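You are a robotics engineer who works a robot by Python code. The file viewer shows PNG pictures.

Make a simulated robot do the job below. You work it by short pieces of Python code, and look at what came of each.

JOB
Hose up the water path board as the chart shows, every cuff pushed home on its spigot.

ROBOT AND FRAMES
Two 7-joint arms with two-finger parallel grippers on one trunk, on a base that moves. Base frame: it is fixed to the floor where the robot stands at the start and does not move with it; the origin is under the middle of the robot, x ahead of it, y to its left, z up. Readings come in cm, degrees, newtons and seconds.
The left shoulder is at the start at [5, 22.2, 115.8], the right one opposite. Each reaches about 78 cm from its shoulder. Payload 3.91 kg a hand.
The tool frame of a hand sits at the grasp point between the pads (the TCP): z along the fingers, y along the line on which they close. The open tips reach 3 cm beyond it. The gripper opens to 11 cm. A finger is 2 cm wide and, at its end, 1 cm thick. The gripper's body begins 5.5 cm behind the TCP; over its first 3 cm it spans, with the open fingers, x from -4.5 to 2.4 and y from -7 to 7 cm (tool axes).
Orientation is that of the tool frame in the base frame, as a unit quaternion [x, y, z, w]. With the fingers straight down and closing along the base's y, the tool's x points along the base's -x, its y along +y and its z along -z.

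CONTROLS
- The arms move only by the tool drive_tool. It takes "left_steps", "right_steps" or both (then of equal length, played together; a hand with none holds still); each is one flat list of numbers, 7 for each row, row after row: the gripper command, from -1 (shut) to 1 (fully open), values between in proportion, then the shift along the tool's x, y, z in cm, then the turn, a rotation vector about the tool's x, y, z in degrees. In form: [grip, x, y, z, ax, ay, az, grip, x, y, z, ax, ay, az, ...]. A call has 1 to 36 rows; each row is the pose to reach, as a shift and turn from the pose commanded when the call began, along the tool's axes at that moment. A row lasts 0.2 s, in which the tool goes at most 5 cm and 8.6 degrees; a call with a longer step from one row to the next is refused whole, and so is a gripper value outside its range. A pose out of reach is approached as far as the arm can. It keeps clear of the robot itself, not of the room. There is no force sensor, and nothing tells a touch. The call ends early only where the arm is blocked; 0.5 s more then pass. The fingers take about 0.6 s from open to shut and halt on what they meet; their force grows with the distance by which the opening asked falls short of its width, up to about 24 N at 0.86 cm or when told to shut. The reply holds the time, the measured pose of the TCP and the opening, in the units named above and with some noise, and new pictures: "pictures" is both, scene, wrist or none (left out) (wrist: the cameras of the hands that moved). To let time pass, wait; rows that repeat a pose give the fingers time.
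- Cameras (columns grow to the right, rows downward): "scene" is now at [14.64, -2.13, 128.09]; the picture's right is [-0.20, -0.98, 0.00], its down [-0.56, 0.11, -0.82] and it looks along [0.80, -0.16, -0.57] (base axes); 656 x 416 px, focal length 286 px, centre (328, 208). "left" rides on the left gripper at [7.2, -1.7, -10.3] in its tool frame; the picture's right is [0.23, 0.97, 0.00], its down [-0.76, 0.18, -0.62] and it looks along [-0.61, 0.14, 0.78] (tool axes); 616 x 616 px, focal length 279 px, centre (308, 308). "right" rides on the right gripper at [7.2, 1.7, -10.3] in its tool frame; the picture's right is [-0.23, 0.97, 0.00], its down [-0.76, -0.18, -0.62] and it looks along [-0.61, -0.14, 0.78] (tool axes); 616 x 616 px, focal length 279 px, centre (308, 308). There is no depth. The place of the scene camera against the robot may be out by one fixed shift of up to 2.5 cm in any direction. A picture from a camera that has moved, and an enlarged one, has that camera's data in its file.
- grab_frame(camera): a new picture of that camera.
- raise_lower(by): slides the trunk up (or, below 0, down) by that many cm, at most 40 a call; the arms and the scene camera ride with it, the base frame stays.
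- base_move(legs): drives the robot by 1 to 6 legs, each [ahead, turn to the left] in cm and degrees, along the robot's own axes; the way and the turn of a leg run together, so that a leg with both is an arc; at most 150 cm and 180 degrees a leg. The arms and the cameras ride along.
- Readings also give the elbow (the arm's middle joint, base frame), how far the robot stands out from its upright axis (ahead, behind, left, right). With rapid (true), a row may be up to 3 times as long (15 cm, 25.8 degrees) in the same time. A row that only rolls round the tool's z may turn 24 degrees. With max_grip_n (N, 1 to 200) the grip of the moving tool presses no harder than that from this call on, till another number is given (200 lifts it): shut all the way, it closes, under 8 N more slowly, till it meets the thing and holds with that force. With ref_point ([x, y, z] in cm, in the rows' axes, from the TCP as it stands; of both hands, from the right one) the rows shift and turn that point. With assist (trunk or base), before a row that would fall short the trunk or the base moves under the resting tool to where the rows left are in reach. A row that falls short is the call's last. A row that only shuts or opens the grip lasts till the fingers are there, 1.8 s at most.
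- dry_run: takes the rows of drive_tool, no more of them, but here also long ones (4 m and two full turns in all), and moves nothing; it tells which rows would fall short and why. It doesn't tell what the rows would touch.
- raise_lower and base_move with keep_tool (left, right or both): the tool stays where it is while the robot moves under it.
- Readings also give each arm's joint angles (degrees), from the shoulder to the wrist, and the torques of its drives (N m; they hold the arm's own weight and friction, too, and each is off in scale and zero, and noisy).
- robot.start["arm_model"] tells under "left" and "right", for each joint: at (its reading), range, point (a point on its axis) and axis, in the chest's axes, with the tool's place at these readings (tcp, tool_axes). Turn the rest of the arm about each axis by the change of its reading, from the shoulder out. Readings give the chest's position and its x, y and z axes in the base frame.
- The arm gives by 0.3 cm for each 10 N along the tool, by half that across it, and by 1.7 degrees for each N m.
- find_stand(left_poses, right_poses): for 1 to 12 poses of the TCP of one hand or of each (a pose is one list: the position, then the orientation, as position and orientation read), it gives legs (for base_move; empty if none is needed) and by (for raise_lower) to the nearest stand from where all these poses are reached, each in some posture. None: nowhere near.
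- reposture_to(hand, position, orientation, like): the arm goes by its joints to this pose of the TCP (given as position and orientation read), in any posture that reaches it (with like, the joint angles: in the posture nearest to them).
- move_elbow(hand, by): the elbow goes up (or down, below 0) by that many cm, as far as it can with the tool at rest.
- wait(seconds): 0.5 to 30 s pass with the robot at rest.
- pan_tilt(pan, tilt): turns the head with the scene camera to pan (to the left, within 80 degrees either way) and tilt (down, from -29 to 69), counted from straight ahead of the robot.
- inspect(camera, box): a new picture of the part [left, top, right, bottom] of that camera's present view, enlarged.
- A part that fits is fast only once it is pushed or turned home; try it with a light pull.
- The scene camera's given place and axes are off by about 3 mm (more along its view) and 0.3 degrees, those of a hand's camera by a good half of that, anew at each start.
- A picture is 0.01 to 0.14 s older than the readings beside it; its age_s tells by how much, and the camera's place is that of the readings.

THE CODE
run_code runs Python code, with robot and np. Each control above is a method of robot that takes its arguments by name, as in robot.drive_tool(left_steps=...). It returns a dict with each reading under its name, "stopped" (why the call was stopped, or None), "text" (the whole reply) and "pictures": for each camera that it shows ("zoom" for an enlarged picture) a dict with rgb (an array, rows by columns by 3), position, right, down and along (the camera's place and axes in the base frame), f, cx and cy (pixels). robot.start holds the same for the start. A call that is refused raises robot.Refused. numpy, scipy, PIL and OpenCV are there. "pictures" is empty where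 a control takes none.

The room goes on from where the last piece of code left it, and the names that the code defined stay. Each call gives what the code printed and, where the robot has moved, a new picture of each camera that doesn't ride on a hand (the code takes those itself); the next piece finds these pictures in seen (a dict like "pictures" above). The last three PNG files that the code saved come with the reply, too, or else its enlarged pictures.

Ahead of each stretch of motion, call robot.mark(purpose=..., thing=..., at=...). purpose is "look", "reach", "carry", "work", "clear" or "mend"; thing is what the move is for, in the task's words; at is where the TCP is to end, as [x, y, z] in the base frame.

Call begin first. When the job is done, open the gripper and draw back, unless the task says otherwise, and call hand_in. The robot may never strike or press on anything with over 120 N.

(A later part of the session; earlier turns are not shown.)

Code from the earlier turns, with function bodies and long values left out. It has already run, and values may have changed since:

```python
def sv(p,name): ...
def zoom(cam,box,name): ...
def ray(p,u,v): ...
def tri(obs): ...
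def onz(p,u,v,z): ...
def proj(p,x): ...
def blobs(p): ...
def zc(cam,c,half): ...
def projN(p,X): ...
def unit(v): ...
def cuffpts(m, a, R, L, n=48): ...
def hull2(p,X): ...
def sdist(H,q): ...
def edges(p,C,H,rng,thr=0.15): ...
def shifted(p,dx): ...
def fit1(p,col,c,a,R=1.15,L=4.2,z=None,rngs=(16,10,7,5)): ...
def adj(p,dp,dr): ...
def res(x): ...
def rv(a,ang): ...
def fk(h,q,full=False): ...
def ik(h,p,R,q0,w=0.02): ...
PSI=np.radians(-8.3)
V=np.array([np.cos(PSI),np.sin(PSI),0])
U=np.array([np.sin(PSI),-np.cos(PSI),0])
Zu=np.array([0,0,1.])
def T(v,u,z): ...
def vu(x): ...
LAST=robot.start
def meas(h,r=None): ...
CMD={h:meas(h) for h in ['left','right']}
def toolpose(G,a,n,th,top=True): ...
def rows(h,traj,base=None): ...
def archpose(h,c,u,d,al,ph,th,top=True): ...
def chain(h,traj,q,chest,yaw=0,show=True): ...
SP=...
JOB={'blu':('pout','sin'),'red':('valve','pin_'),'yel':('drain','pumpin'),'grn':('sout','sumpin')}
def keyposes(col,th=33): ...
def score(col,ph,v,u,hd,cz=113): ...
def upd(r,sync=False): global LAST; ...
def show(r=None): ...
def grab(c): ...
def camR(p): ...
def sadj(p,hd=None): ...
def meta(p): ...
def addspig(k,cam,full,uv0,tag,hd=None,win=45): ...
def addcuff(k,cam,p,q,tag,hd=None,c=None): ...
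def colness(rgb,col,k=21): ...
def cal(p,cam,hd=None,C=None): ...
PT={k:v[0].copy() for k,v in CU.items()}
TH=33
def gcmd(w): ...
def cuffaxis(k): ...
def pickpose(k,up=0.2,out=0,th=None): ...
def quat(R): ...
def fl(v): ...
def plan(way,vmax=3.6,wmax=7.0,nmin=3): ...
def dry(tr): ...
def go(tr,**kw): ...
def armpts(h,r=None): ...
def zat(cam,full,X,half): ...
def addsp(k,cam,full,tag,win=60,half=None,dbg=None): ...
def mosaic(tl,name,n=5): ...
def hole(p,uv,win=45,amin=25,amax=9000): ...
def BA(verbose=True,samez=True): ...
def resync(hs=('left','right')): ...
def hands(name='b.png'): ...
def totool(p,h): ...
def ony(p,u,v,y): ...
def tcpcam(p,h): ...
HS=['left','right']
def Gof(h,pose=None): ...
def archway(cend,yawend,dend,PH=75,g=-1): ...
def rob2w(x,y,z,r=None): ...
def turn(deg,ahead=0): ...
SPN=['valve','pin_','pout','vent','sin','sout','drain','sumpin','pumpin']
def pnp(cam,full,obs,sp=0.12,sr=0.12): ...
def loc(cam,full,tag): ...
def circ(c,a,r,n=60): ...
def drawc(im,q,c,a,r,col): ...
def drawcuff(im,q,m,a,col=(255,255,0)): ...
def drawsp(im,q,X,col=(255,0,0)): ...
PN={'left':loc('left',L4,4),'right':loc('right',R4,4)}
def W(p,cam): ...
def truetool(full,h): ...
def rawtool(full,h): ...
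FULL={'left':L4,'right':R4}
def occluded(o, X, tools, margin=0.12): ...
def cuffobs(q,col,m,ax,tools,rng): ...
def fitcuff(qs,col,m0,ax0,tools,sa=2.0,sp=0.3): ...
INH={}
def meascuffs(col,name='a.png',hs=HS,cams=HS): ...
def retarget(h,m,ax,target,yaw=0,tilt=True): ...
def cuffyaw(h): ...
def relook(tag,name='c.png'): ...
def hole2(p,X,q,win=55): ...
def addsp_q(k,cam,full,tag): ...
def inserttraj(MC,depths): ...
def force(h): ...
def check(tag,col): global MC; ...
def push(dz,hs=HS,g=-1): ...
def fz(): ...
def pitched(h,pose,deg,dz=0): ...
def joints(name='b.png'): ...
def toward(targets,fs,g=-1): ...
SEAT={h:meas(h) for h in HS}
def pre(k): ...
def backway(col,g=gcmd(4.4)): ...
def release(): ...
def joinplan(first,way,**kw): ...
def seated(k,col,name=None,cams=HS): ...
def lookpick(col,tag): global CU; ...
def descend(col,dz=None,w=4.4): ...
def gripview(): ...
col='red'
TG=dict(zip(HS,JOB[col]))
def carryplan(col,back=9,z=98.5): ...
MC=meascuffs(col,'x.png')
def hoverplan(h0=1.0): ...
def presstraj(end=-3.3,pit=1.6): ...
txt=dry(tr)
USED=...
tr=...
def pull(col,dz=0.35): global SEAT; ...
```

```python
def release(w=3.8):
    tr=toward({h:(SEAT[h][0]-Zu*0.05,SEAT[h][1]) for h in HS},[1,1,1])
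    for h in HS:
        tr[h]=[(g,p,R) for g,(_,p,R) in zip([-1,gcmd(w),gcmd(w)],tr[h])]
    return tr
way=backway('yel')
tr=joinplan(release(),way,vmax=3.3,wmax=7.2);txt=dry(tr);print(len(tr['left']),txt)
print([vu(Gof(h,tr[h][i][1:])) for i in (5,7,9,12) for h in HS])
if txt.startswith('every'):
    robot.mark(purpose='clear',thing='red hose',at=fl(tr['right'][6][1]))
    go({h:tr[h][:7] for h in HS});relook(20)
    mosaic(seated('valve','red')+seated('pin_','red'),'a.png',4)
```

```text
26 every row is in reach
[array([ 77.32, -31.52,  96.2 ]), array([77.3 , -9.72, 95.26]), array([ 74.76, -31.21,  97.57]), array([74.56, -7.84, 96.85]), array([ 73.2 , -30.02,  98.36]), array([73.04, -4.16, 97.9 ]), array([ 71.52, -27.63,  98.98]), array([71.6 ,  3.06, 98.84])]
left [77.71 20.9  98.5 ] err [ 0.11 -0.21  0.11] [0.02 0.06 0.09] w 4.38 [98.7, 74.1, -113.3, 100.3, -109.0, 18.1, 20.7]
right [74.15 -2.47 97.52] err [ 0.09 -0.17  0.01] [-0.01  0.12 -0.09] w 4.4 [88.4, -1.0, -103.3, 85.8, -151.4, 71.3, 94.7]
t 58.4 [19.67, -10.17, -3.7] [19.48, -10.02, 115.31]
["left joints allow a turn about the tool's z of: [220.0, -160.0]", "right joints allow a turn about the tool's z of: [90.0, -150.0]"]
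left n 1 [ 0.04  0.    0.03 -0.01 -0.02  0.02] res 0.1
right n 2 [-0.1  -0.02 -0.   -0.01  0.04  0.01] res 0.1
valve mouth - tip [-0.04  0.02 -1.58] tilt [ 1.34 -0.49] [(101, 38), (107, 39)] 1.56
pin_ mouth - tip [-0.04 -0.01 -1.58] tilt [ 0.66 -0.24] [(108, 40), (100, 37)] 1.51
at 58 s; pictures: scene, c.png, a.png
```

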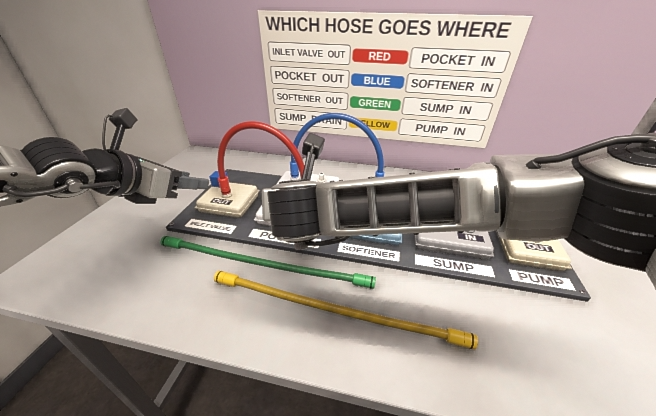

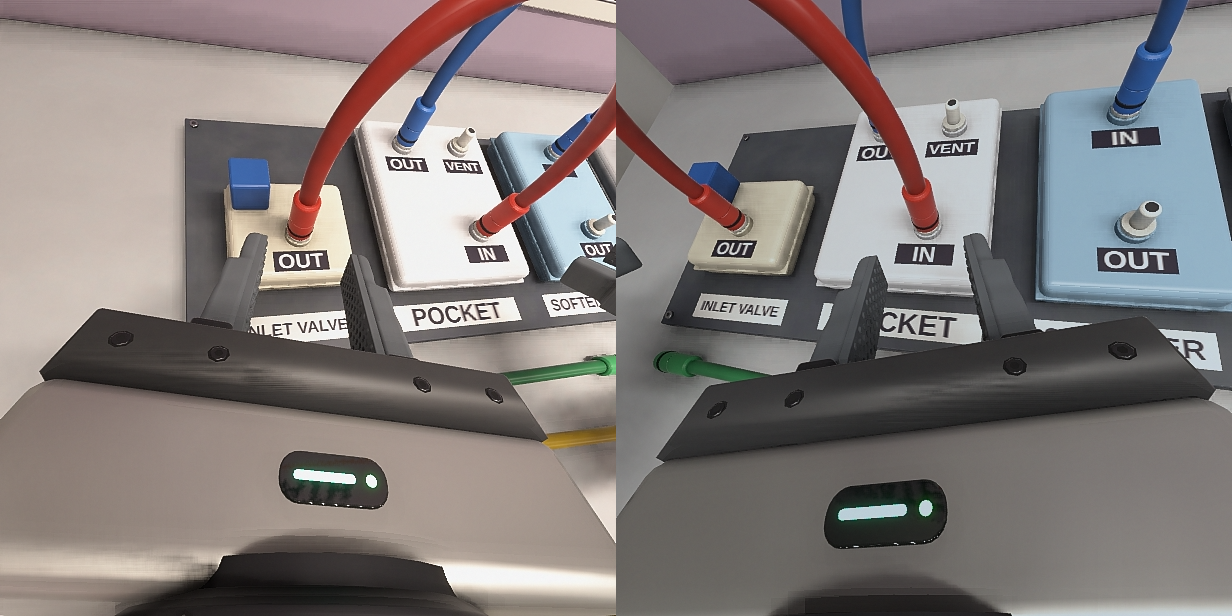

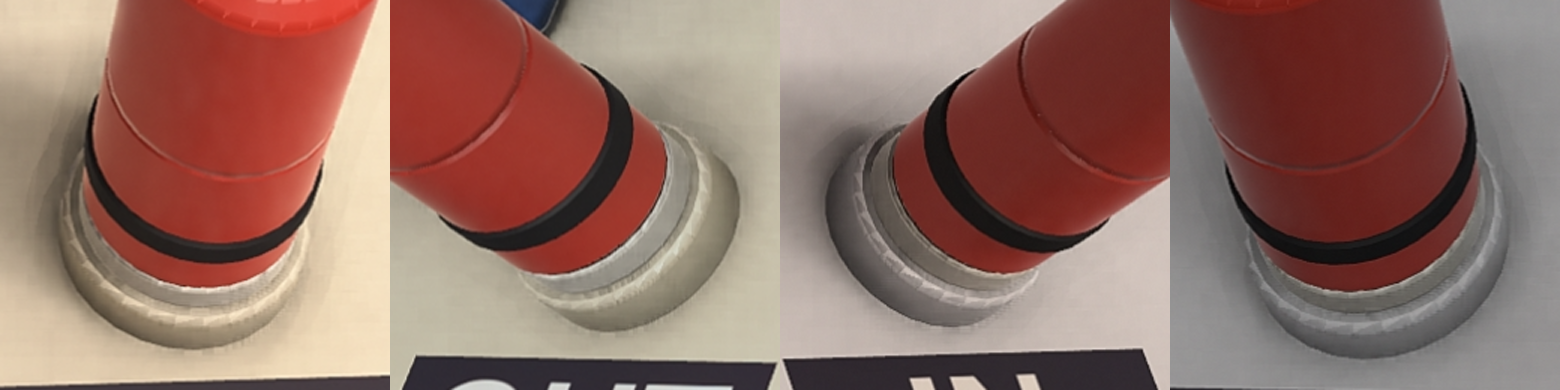

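```python
robot.mark(purpose='reach',thing='yellow hose cuffs',at=fl(tr['right'][-1][1]))
go({h:tr[h][7:] for h in HS})
LP=lookpick('yel',21)
```

```text
left [65.15 10.16 93.95] err [ 0.21 -0.07 -0.14] [ 0.05 -0.   -0.02] w 4.38 [107.8, 30.2, -123.8, 104.0, -96.4, 92.0, -27.8]
right [ 57.06 -27.76  93.87] err [-0.02 -0.08 -0.21] [-0.16  0.33 -0.09] w 4.4 [105.7, 18.1, -119.7, 102.9, -81.5, 96.4, -3.6]
t 62.6 [19.68, -10.17, -3.7] [19.52, -10.11, 115.5]
["left joints allow a turn about the tool's z of: [140.0, -200.0]", "right joints allow a turn about the tool's z of: [180.0, -170.0]"]
yelL fit [65.04 10.53] known [65.01 10.58 85.99] d(v,u) [0.03 0.04] yaw -101.7 -102.0 [1.05 3.89] 95 camTCP-CMD [ 0.05 -0.33 -0.06] meas-CMD [ 0.21 -0.07 -0.14]
yelR fit [ 57.02 -28.07] known [ 57.01 -28.04  85.98] d(v,u) [0.02 0.04] yaw 78.4 78.6 [1.05 4.02] 99 camTCP-CMD [ 0.18  0.05 -0.14] meas-CMD [-0.02 -0.08 -0.21]
at 63 s; pictures: scene, c.png
```

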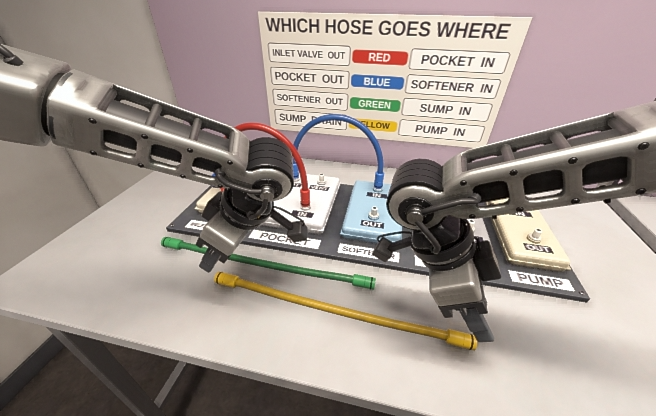

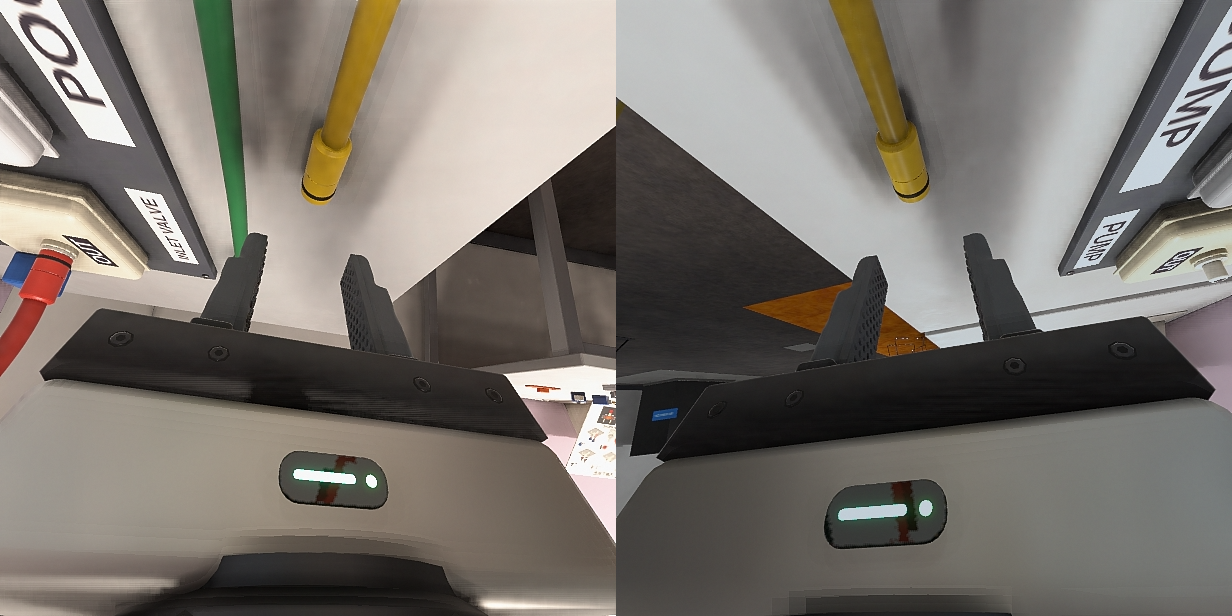

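```python
col='yel';TG=dict(zip(HS,JOB[col]));INH.clear()
tr=descend(col,None,w=4.0);txt=dry(tr);print(len(tr['left']),txt)
if txt.startswith('every'):
    robot.mark(purpose='reach',thing='yellow hose cuffs',at=fl(tr['right'][-1][1]));go(tr);gripview()
print(vu(np.r_[LAST['robot x, y, heading'][:2],0]))
for hd in [0,-3,-6,-9,-12,-15]:
    SP.update({k:PT[k] for k in SP});print(hd,round(score('yel',1,20.9,7.2,hd,115.5),1))
```

```text
9 every row is in reach
left [64.7   8.99 88.44] err [0.07 0.23 0.17] [ 0.02 -0.11  0.08] w 1.98 [100.8, 26.1, -126.2, 100.6, -100.1, 87.6, -23.2]
right [ 57.44 -26.29  88.49] err [ 0.06 -0.08  0.23] [-0.11  0.22 -0.02] w 1.98 [99.6, 13.0, -123.4, 97.5, -84.7, 91.3, -2.0]
t 65.2 [19.67, -10.17, -3.7] [19.51, -10.1, 115.47]
["left joints allow a turn about the tool's z of: [150.0, -200.0]", "right joints allow a turn about the tool's z of: [180.0, -170.0]"]
[20.93  7.22  0.  ]
0 -6.9
-3 9.2
-6 18.4
-9 19.4
-12 10.6
-15 -4.2
at 65 s; pictures: scene, a.png
```

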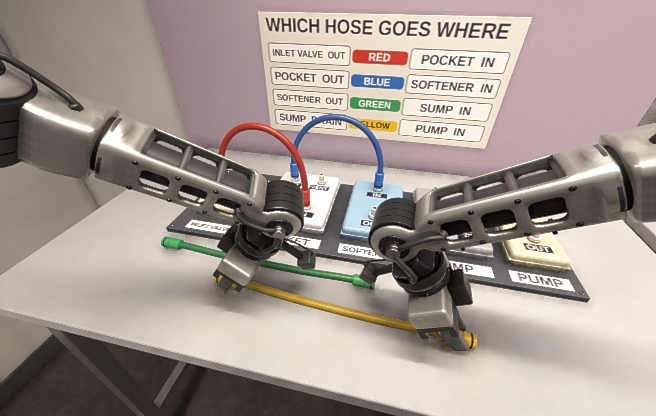

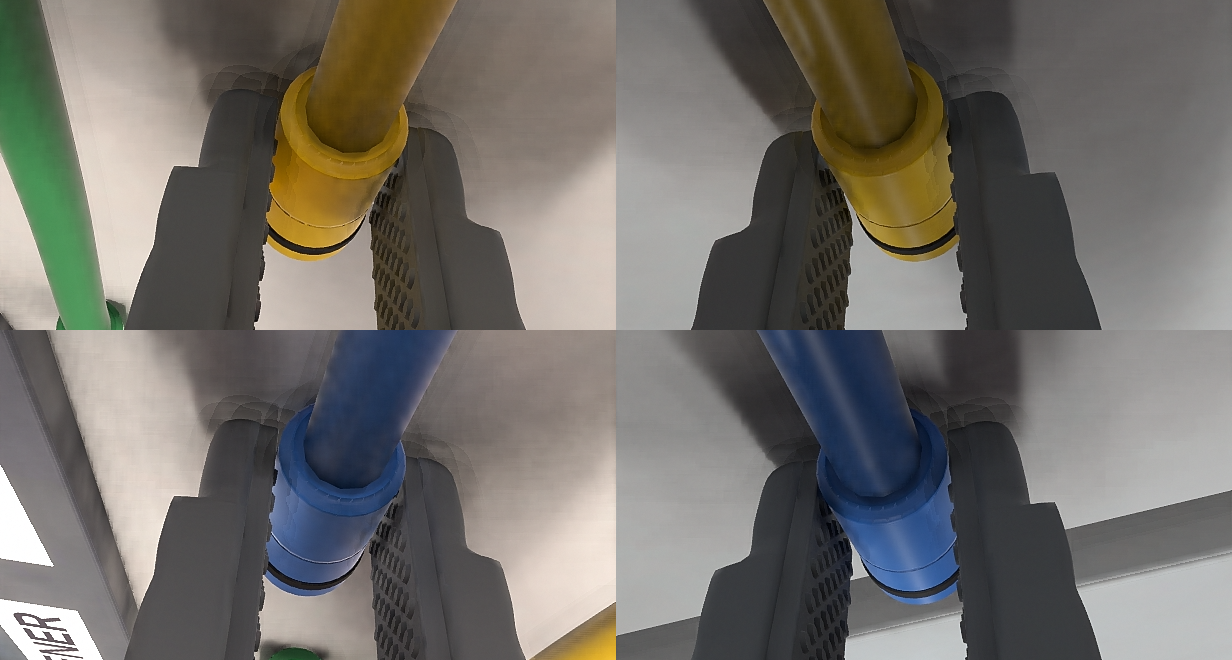

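```python
def carryturn(col,dturn,back,z=99):
    A,B=PT[TG['left']],PT[TG['right']];c=(A+B)/2-V*back;c[2]=z
    o=np.r_[LAST['robot x, y, heading'][:2],0];c=o+rv(Zu,np.radians(-dturn))@(c-o)
    way=archway(c,np.degrees(PSI)-90-dturn,np.linalg.norm(B-A))
    print([vu(Gof(h,w[1:])) for h in HS for w in way[h]])
    tr=plan(way,vmax=3.2,wmax=6.8);return tr,dry(tr)
tr,txt=carryturn(col,-12.3,15);print(len(tr['left']),txt)
if txt.startswith('every'):
    robot.mark(purpose='carry',thing='yellow hose',at=fl(PT['pumpin']-V*15+Zu*8));go(tr);turn(-12.5)
    relook(22);MC=meascuffs(col)
```

```text
[array([ 62.77, -19.25,  87.83]), array([ 63.92, -17.56,  91.04]), array([ 67.22, -12.86,  95.41]), array([72.97, -4.74, 98.36]), array([79.61,  4.52, 99.  ]), array([60.49, 18.91, 87.83]), array([62.52, 19.38, 91.04]), array([67.98, 20.61, 95.41]), array([76.15, 21.94, 98.36]), array([83.45, 22.12, 99.  ])]
22 every row is in reach
left [ 76.03 -15.45 100.34] err [-0.03  0.11 -0.02] [-0.14  0.02 -0.04] w 1.98 [87.0, 15.7, -95.0, 95.6, -150.6, 72.5, 85.4]
right [ 77.34 -34.78 100.63] err [-0.06 -0.16  0.27] [-0.01 -0.03 -0.15] w 1.98 [94.2, 55.8, -103.6, 101.3, -128.6, 30.7, 47.5]
t 70.1 [19.67, -10.17, -3.7] [19.44, -9.98, 115.35]
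["left joints allow a turn about the tool's z of: [300.0, -100.0]", "right joints allow a turn about the tool's z of: [200.0, -270.0]"]
left [ 73.66 -27.23 100.32] err [0. 0. 0.] [0. 0. 0.] w 1.98 [87.0, 15.8, -95.0, 95.5, -150.6, 72.3, 85.2]
right [ 70.77 -46.52 100.6 ] err [0. 0. 0.] [0. 0. 0.] w 1.98 [94.2, 55.8, -103.6, 101.3, -128.5, 30.8, 47.3]
t 71.3 [19.39, -10.32, -16.2] [19.46, -9.96, 115.35]
left n 4 [-0.04  0.06  0.02 -0.01  0.01  0.07] res 0.3
right n 3 [-0.02  0.   -0.03 -0.03  0.04  0.03] res 0.4
left mouth [ 75.85 -28.2   96.53] moved [ 0.19 -0.05  0.03] tilt deg [1.42 0.2 ] intool (array([-1.97, -0.04,  4.16]), array([ 0.85, -0.01, -0.53])) [(34, 21), (66, 24)] res 1.09
right mouth [ 73.23 -46.35  96.82] moved [0.13 0.05 0.14] tilt deg [ 1.9  -0.16] intool (array([-1.91, -0.04,  4.05]), array([ 0.85,  0.01, -0.52])) [(66, 24), (31, 21)] res 0.99
at 71 s; pictures: scene, c.png, a.png
```

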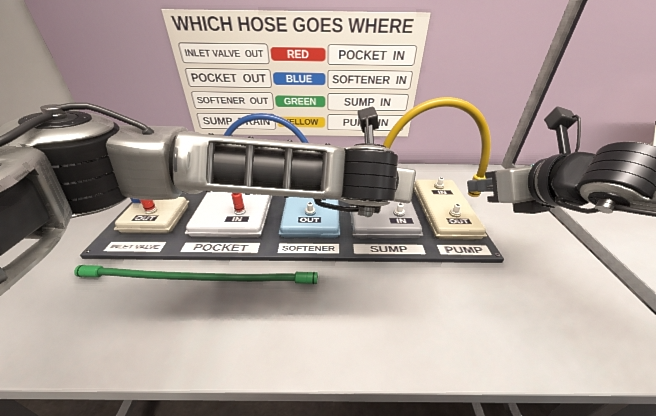

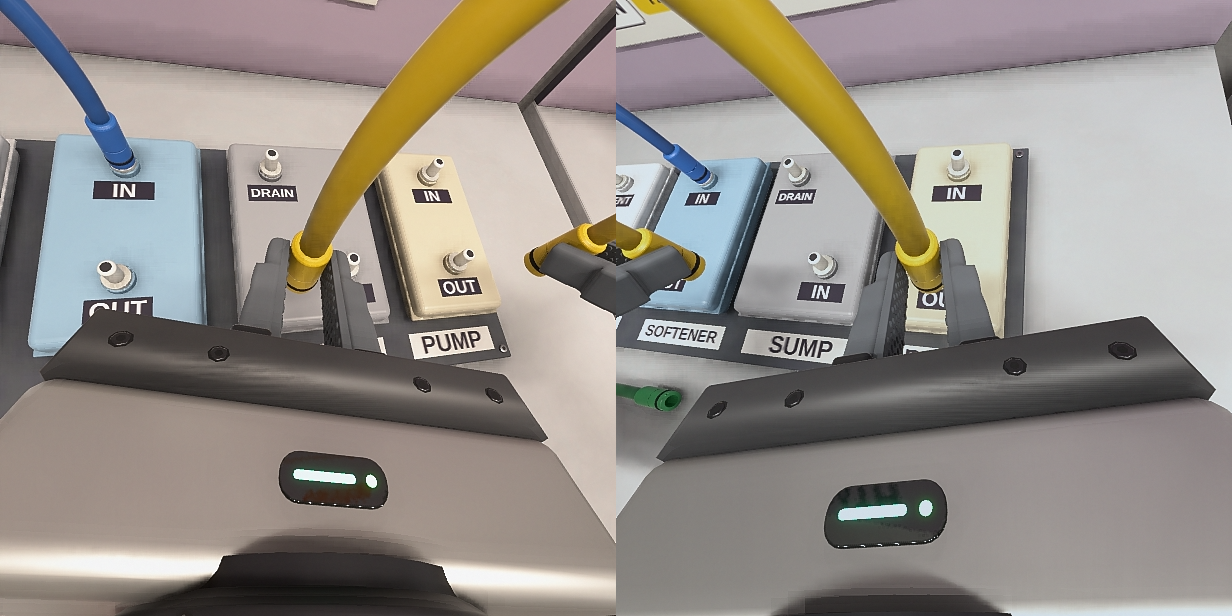

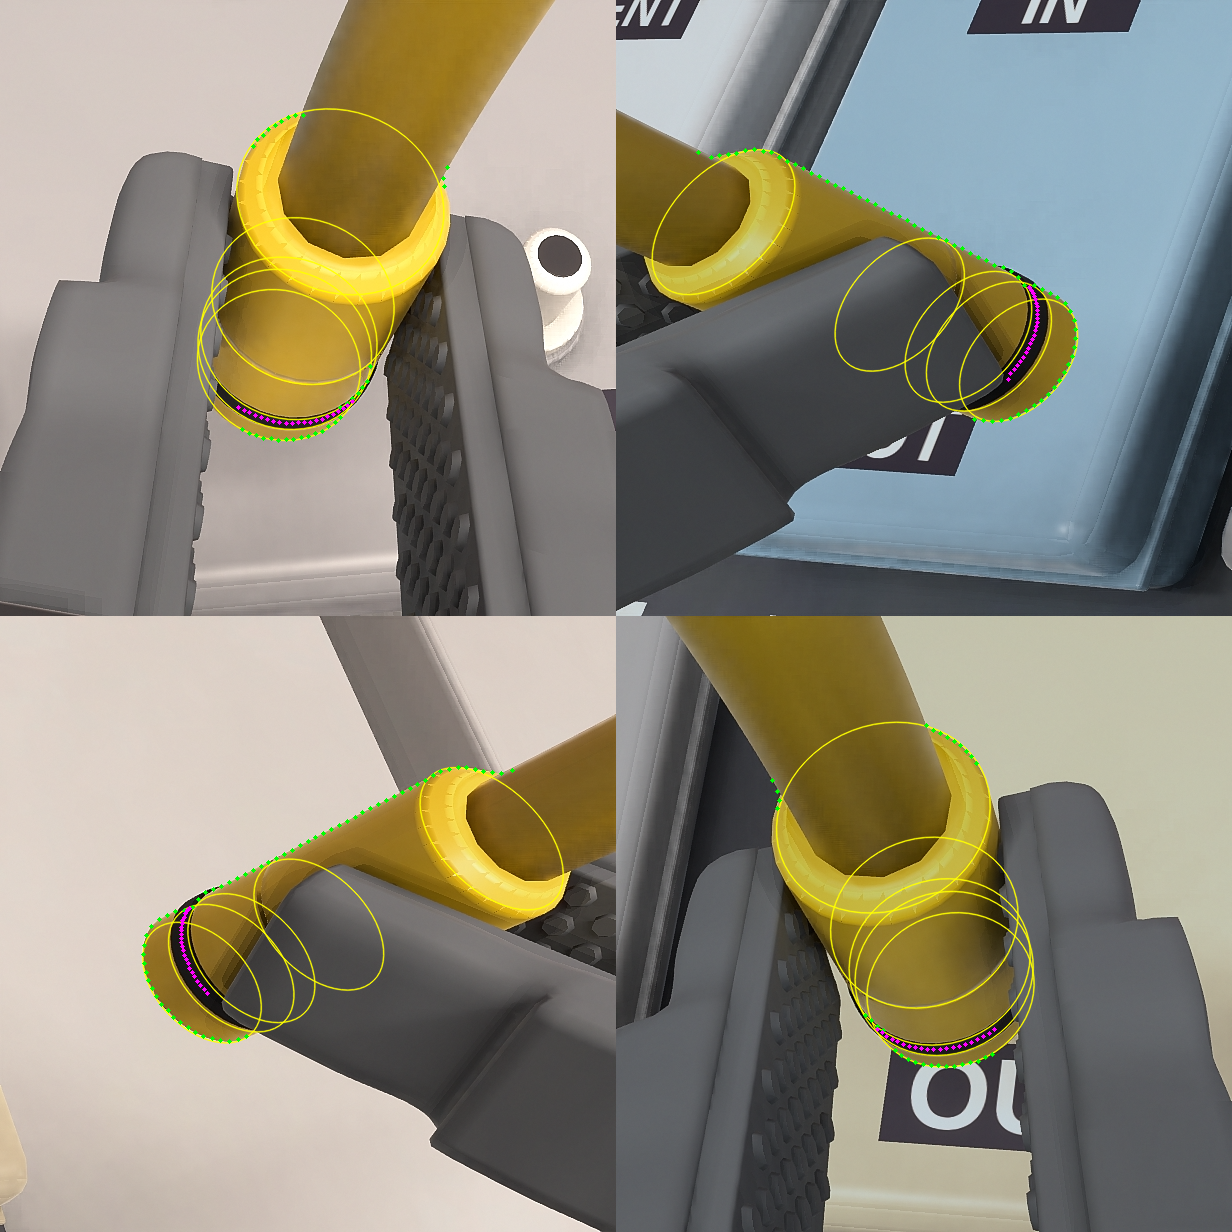

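```python
PT['pumpout']=onz(W(FULL['left'],'left'),468,254,91.75);SPN.append('pumpout');print(vu(PT['pumpout']))
addsp_q('pumpout','left',FULL['left'],22)
S=grab('scene')
for k in SPN: addsp_q(k,'scene',S,22)
BA(['drain','pumpin','pumpout','sumpin'])
for h in HS: PN[h]=loc(h,FULL[h],22)
MC=meascuffs(col)
tr=hoverplan();txt=dry(tr);print(len(tr['left']),txt)
if txt.startswith('every'):
    robot.mark(purpose='carry',thing='yellow hose',at=fl(tr['right'][-1][1]))
    go(tr);check(23,col)
```

```text
[82.82 34.89 91.75]
{'scene': array([ 0.41,  1.22, -0.79, -0.26,  0.29, -0.46]), 'left': array([ 0.04,  0.06, -0.26, -0.06,  0.11, -0.09]), 'right': array([ 0.02,  0.08,  0.12, -0.06, -0.05,  0.05]), 'shift': array([-0.1 ,  0.1 , -0.47])} zc,zs [85.98 91.74] [0.07 0.06]
drain [ 90.37 -30.45  91.75] [93.82 17.08 91.75] [0.06 0.04 0.06] 16
pumpin [ 87.82 -48.29  91.74] [93.87 35.11 91.74] [0.07 0.06 0.07] 5
pumpout [ 76.91 -46.72  91.74] [82.85 35.12 91.74] [0.07 0.07 0.07] 2
sumpin [ 78.62 -34.82  91.74] [82.82 23.11 91.74] [0.06 0.04 0.06] 7
med 0.13937646309554658 []
left n 5 [-0.04  0.04 -0.    0.02  0.01  0.04] res 0.1
right n 3 [-0.02  0.   -0.04 -0.01  0.03  0.01] res 0.1
left mouth [ 75.85 -28.2   96.54] moved [-0.    0.02  0.03] tilt deg [ 1.52 -0.2 ] intool (array([-1.95, -0.05,  4.14]), array([ 0.85, -0.  , -0.52])) [(35, 21), (66, 24)] res 1.14
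right mouth [ 73.24 -46.35  96.8 ] moved [ 0.01 -0.01 -0.01] tilt deg [ 1.73 -0.34] intool (array([-1.92, -0.03,  4.06]), array([ 0.85,  0.01, -0.52])) [(66, 24), (31, 21)] res 1.0
9 every row is in reach
left [ 88.04 -29.49  96.54] err [-0.03 -0.01  0.07] [-0.02  0.06 -0.09] w 1.98 [81.7, 3.1, -94.1, 49.9, -146.4, 43.7, 67.3]
right [ 85.22 -48.66  96.39] err [-0.02 -0.22 -0.07] [ 0.11 -0.03  0.11] w 1.98 [84.8, 27.3, -100.7, 50.4, -86.2, 18.4, 0.5]
t 73.6 [19.38, -10.33, -16.2] [19.57, -9.97, 115.46]
["left joints allow a turn about the tool's z of: [260.0, -120.0]", "right joints allow a turn about the tool's z of: [250.0, -170.0]"]
left n 2 [ 0.04  0.06  0.04 -0.   -0.01  0.02] res 0.3
right n 1 [ 0.06 -0.05 -0.03 -0.02 -0.01 -0.03] res 0.1
left mouth [ 90.36 -30.53  92.9 ] moved [ 0.   -0.01 -0.  ] tilt deg [-0.24  0.29] intool (array([-1.95, -0.05,  4.14]), array([ 0.85, -0.01, -0.53])) [(35, 21), (67, 23)] res 0.98
right mouth [ 87.75 -48.32  92.68] moved [-0.03 -0.02  0.07] tilt deg [0.09 0.54] intool (array([-1.88, -0.02,  3.99]), array([ 0.85,  0.  , -0.52])) [(65, 22), (34, 21)] res 1.0
left mouth - tip [-0.   -0.08  1.15]
right mouth - tip [-0.07 -0.03  0.94]
at 74 s; pictures: scene, c.png, a.png
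```

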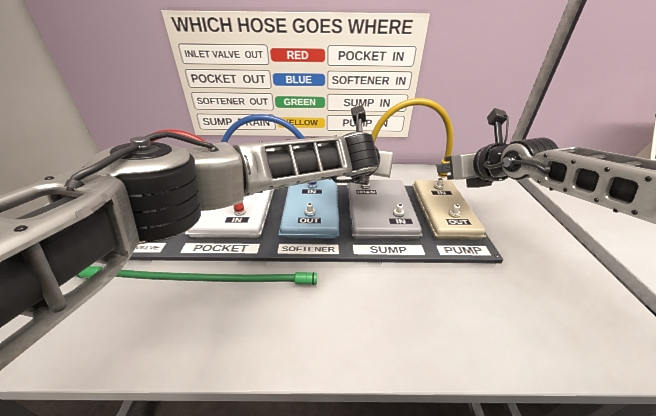

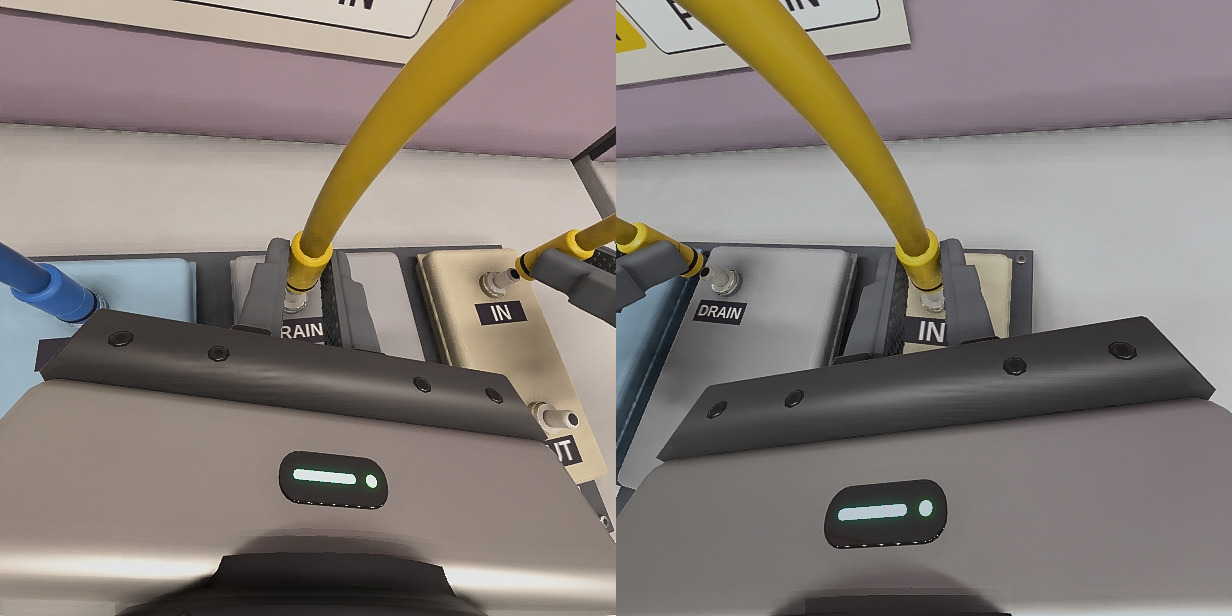

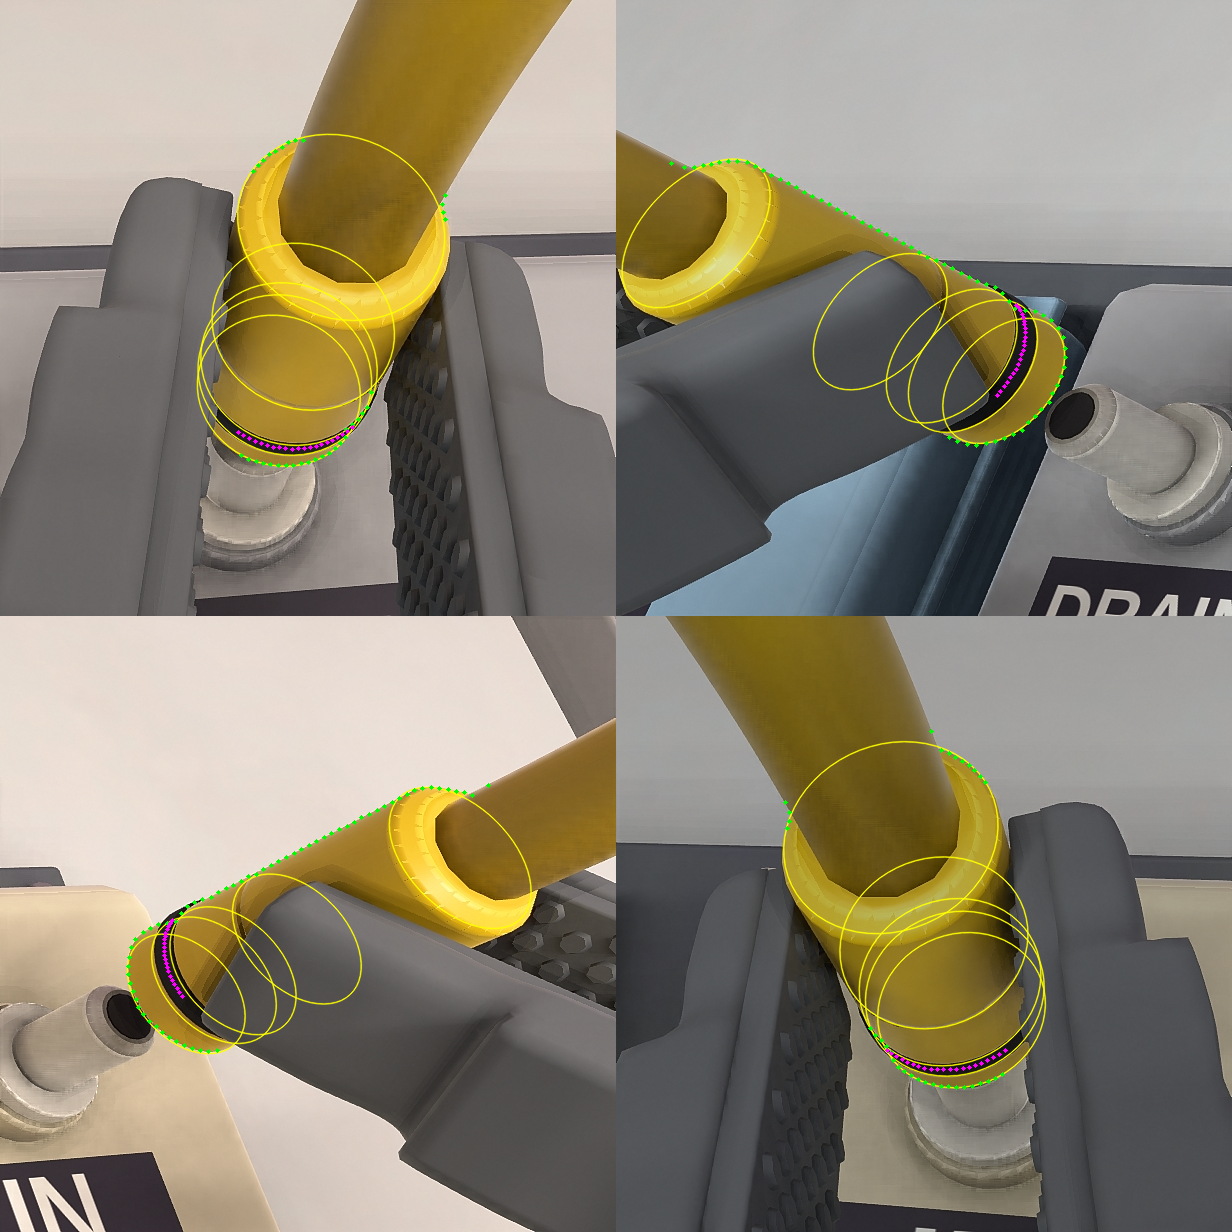

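```python
def presstraj(end=-3.3,pit=1.6,fw=0.08):
    ds=[0.65,0.25,-0.1,-0.5,-1.0,-1.6,-2.2,-2.7,(end-2.7)/2-0.05,end];tr={}
    for h in HS:
        tr[h]=[]
        for d in ds:
            f=np.clip((-d-0.8)/(-end-0.8),0,1)
            tr[h].append((-1,*pitched(h,retarget(h,*MC[h],PT[TG[h]]+Zu*d+V*fw*f,tilt=False),pit*f)))
    return tr
tq0={h:np.array(LAST[h+'_joint torques']) for h in HS}
tr=presstraj(-3.4,2.0);txt=dry(tr);print(txt)
if txt.startswith('every'):
    robot.mark(purpose='work',thing='yellow hose cuffs',at=fl(tr['right'][-1][1]+Zu*1.8))
    go(tr);print('N down',fz());USED|=set(JOB[col]);check(24,col);joints('c.png')
```

```text
every row is in reach
left [ 88.11 -29.57  93.77] err [-0.09 -0.14  1.78] [-0.86 -2.09 -0.11] w 1.98 [78.3, 0.7, -94.5, 44.2, -148.8, 39.9, 67.9]
right [ 85.27 -48.43  93.87] err [-0.16 -0.01  1.68] [ 0.34 -2.02 -0.15] w 1.98 [80.1, 24.5, -97.2, 44.6, -82.6, 17.4, -7.0]
t 75.9 [19.39, -10.33, -16.2] [19.14, -9.86, 115.51]
["left joints allow a turn about the tool's z of: [260.0, -120.0]", "right joints allow a turn about the tool's z of: [250.0, -160.0]"]
N down [25.3, 13.6]
left n 0 [0. 0. 0. 0. 0. 0.] res None
right n 0 [0. 0. 0. 0. 0. 0.] res None
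left mouth [ 90.35 -30.48  90.21] moved [-0.   -0.01 -0.02] tilt deg [-0.73  1.4 ] intool (array([-1.96, -0.04,  4.15]), array([ 0.84, -0.02, -0.54])) [(34, 21), (65, 23)] res 0.94
right mouth [ 87.66 -48.3   90.19] moved [-0.06 -0.   -0.05] tilt deg [2.87 0.96] intool (array([-1.95, -0.02,  3.97]), array([ 0.88, -0.  , -0.48])) [(64, 21), (34, 22)] res 1.29
left mouth - tip [-0.01 -0.03 -1.54]
right mouth - tip [-0.16 -0.01 -1.55]
at 76 s; pictures: scene, a.png, c.png
```

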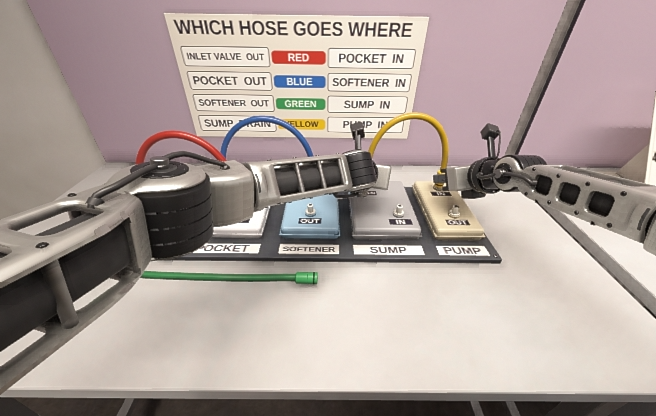

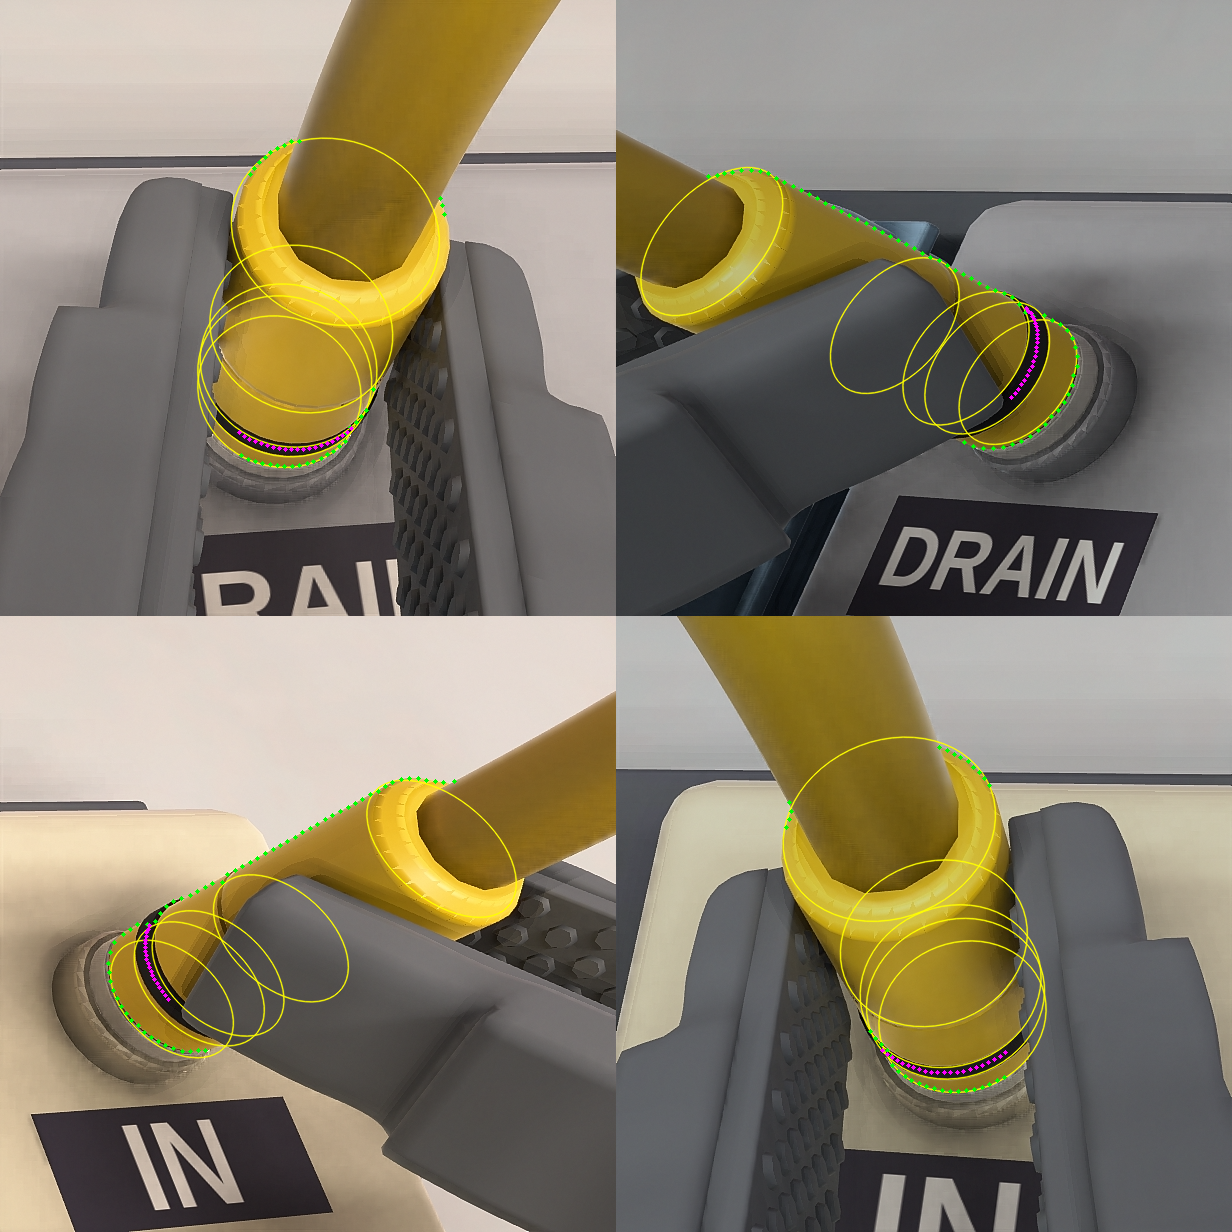

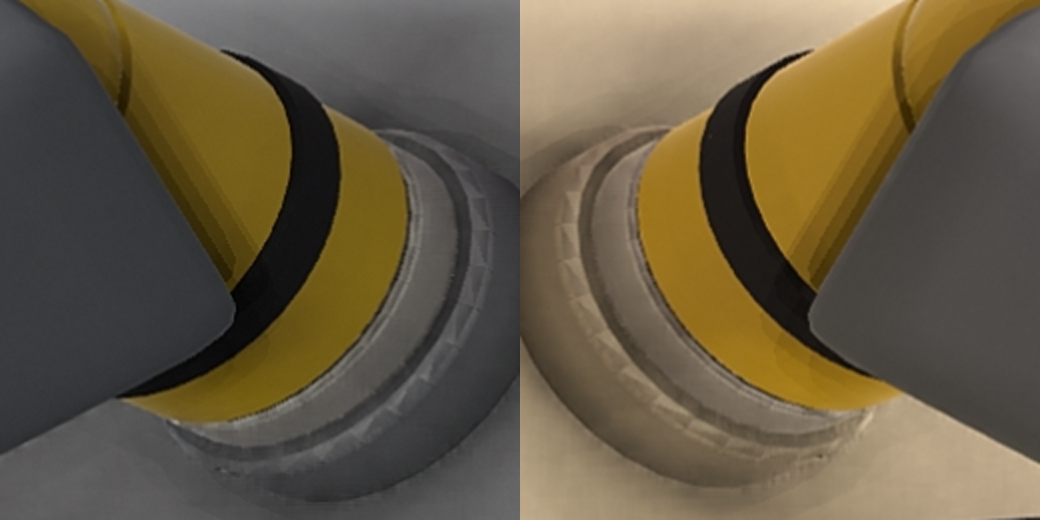

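```python
pull(col,0.45);check(25,col);joints('a.png')
for ph in [0,1]: print([(hd,round(score('grn',ph,20.7,7.4,hd,115.5),1)) for hd in [6,9,12,15,18]])
```

```text
left [ 88.13 -29.59  93.79] err [ 0.02 -0.02 -0.43] [0.3  0.52 0.38] w 1.98 [78.9, 1.8, -94.3, 47.1, -149.3, 42.0, 68.9]
right [ 85.3  -48.44  93.89] err [ 0.03 -0.01 -0.43] [0.22 0.58 0.01] w 1.98 [81.8, 25.9, -99.6, 47.7, -85.4, 17.2, -1.8]
t 77.0 [19.38, -10.33, -16.2] [19.61, -9.99, 115.41]
["left joints allow a turn about the tool's z of: [270.0, -120.0]", "right joints allow a turn about the tool's z of: [260.0, -170.0]"]
N down [-3.0, -4.5] [array([ 0.02, -0.02,  0.02]), array([ 0.03, -0.01,  0.02])]
left n 0 [0. 0. 0. 0. 0. 0.] res None
right n 0 [0. 0. 0. 0. 0. 0.] res None
left mouth [ 90.22 -30.43  90.28] moved [-0.03  0.03  0.06] tilt deg [ 1.02 -0.9 ] intool (array([-1.93, -0.06,  4.08]), array([ 0.86,  0.  , -0.51])) [(33, 21), (65, 22)] res 1.31
right mouth [ 87.66 -48.2   90.31] moved [-0.02 -0.01  0.11] tilt deg [1.49 0.11] intool (array([-1.87, -0.02,  3.89]), array([ 0.86,  0.  , -0.51])) [(60, 20), (33, 21)] res 0.96
left mouth - tip [-0.15  0.01 -1.46]
right mouth - tip [-0.16  0.09 -1.43]
[(6, np.float64(7.2)), (9, np.float64(12.2)), (12, np.float64(14.0)), (15, np.float64(15.3)), (18, np.float64(16.4))]
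[(6, np.float64(8.8)), (9, np.float64(8.5)), (12, np.float64(8.1)), (15, np.float64(7.7)), (18, np.float64(7.7))]
at 77 s; pictures: scene, c.png, a.png
```

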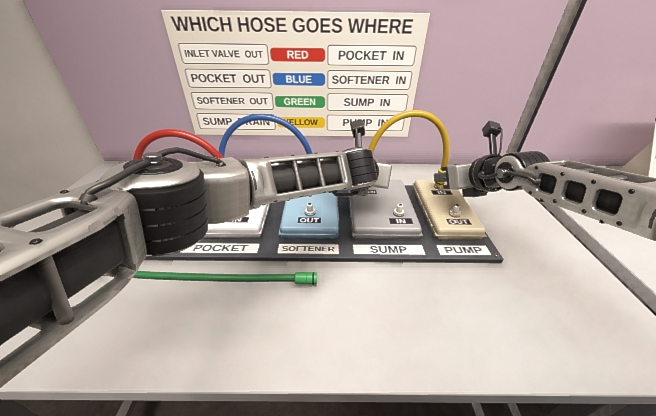

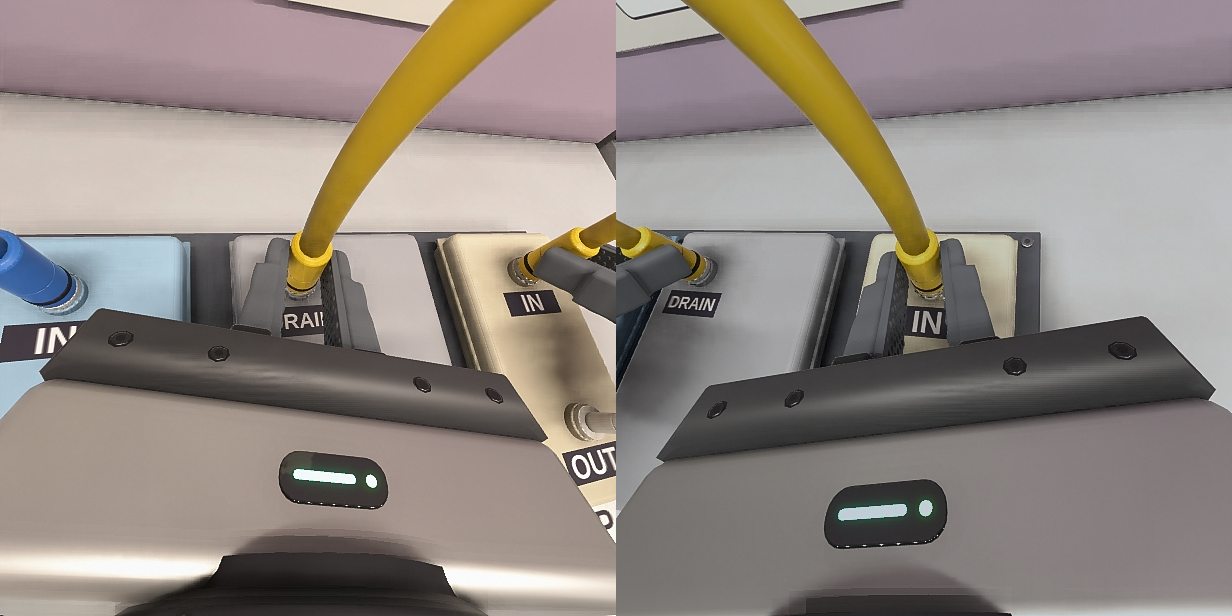

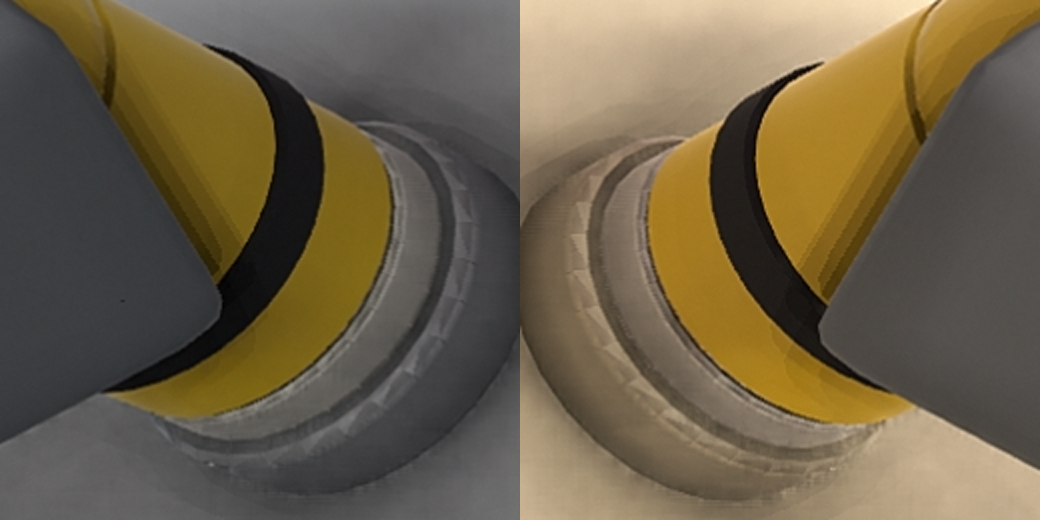

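```python
DT=18.0
o=np.r_[LAST['robot x, y, heading'][:2],0];Rb=rv(Zu,np.radians(-DT))
cm=o+Rb@(T(64,-7,99)-o);g=gcmd(4.2)
way={h:[(g,SEAT[h][0]-SEAT[h][1][:,2]*8,SEAT[h][1]),(g,*archpose(h,cm,Rb@U,35,42,38,TH))] for h in HS}
tr=joinplan(release(4.2),way,vmax=3.3,wmax=7.2);txt=dry(tr);print(len(tr['left']),txt)
print([vu(Gof('left',tr['left'][i][1:])) for i in range(3,len(tr['left']))])
if txt.startswith('every'):
    robot.mark(purpose='clear',thing='yellow hose',at=fl(tr['right'][7][1]))
    go({h:tr[h][:8] for h in HS});relook(26)
    mosaic(seated('drain','yel')+seated('pumpin','yel'),'a.png',4)
```

```text
19 every row is in reach
[array([92.86, 17.  , 92.88]), array([90.83, 16.67, 94.29]), array([88.35, 16.01, 95.92]), array([86.47, 15.06, 96.76]), array([84.82, 13.88, 97.26]), array([83.17, 12.52, 97.69]), array([81.53, 10.96, 98.05]), array([79.93,  9.2 , 98.35]), array([78.39,  7.23, 98.59]), array([76.94,  5.02, 98.78]), array([75.59,  2.59, 98.91]), array([74.37, -0.08, 98.99]), array([73.31, -3.  , 99.03]), array([72.43, -6.15, 99.04]), array([71.89, -8.68, 99.01]), array([71.74, -9.55, 99.  ])]
left [ 80.25 -24.97  98.71] err [0.25 0.14 0.12] [ 0.13  0.   -0.15] w 4.19 [86.0, 19.3, -96.5, 86.0, -150.5, 59.6, 77.2]
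right [ 75.61 -49.13  98.74] err [-0.01 -0.18  0.06] [ 0.2  -0.02  0.25] w 4.18 [94.6, 47.7, -108.7, 85.2, -118.5, 21.8, 36.5]
t 79.4 [19.39, -10.33, -16.2] [19.48, -10.0, 115.27]
["left joints allow a turn about the tool's z of: [290.0, -110.0]", "right joints allow a turn about the tool's z of: [210.0, -270.0]"]
left n 2 [ 0.06 -0.1   0.08 -0.05 -0.02 -0.01] res 0.3
right n 2 [-0.    0.04 -0.04 -0.01  0.01  0.04] res 0.3
drain mouth - tip [-0.03  0.04 -1.58] tilt [ 0.33 -1.05] [(105, 39), (108, 39)] 1.94
pumpin mouth - tip [-0.03  0.   -1.58] tilt [1.55 0.26] [(109, 40), (103, 38)] 1.72
at 79 s; pictures: scene, c.png, a.png
```

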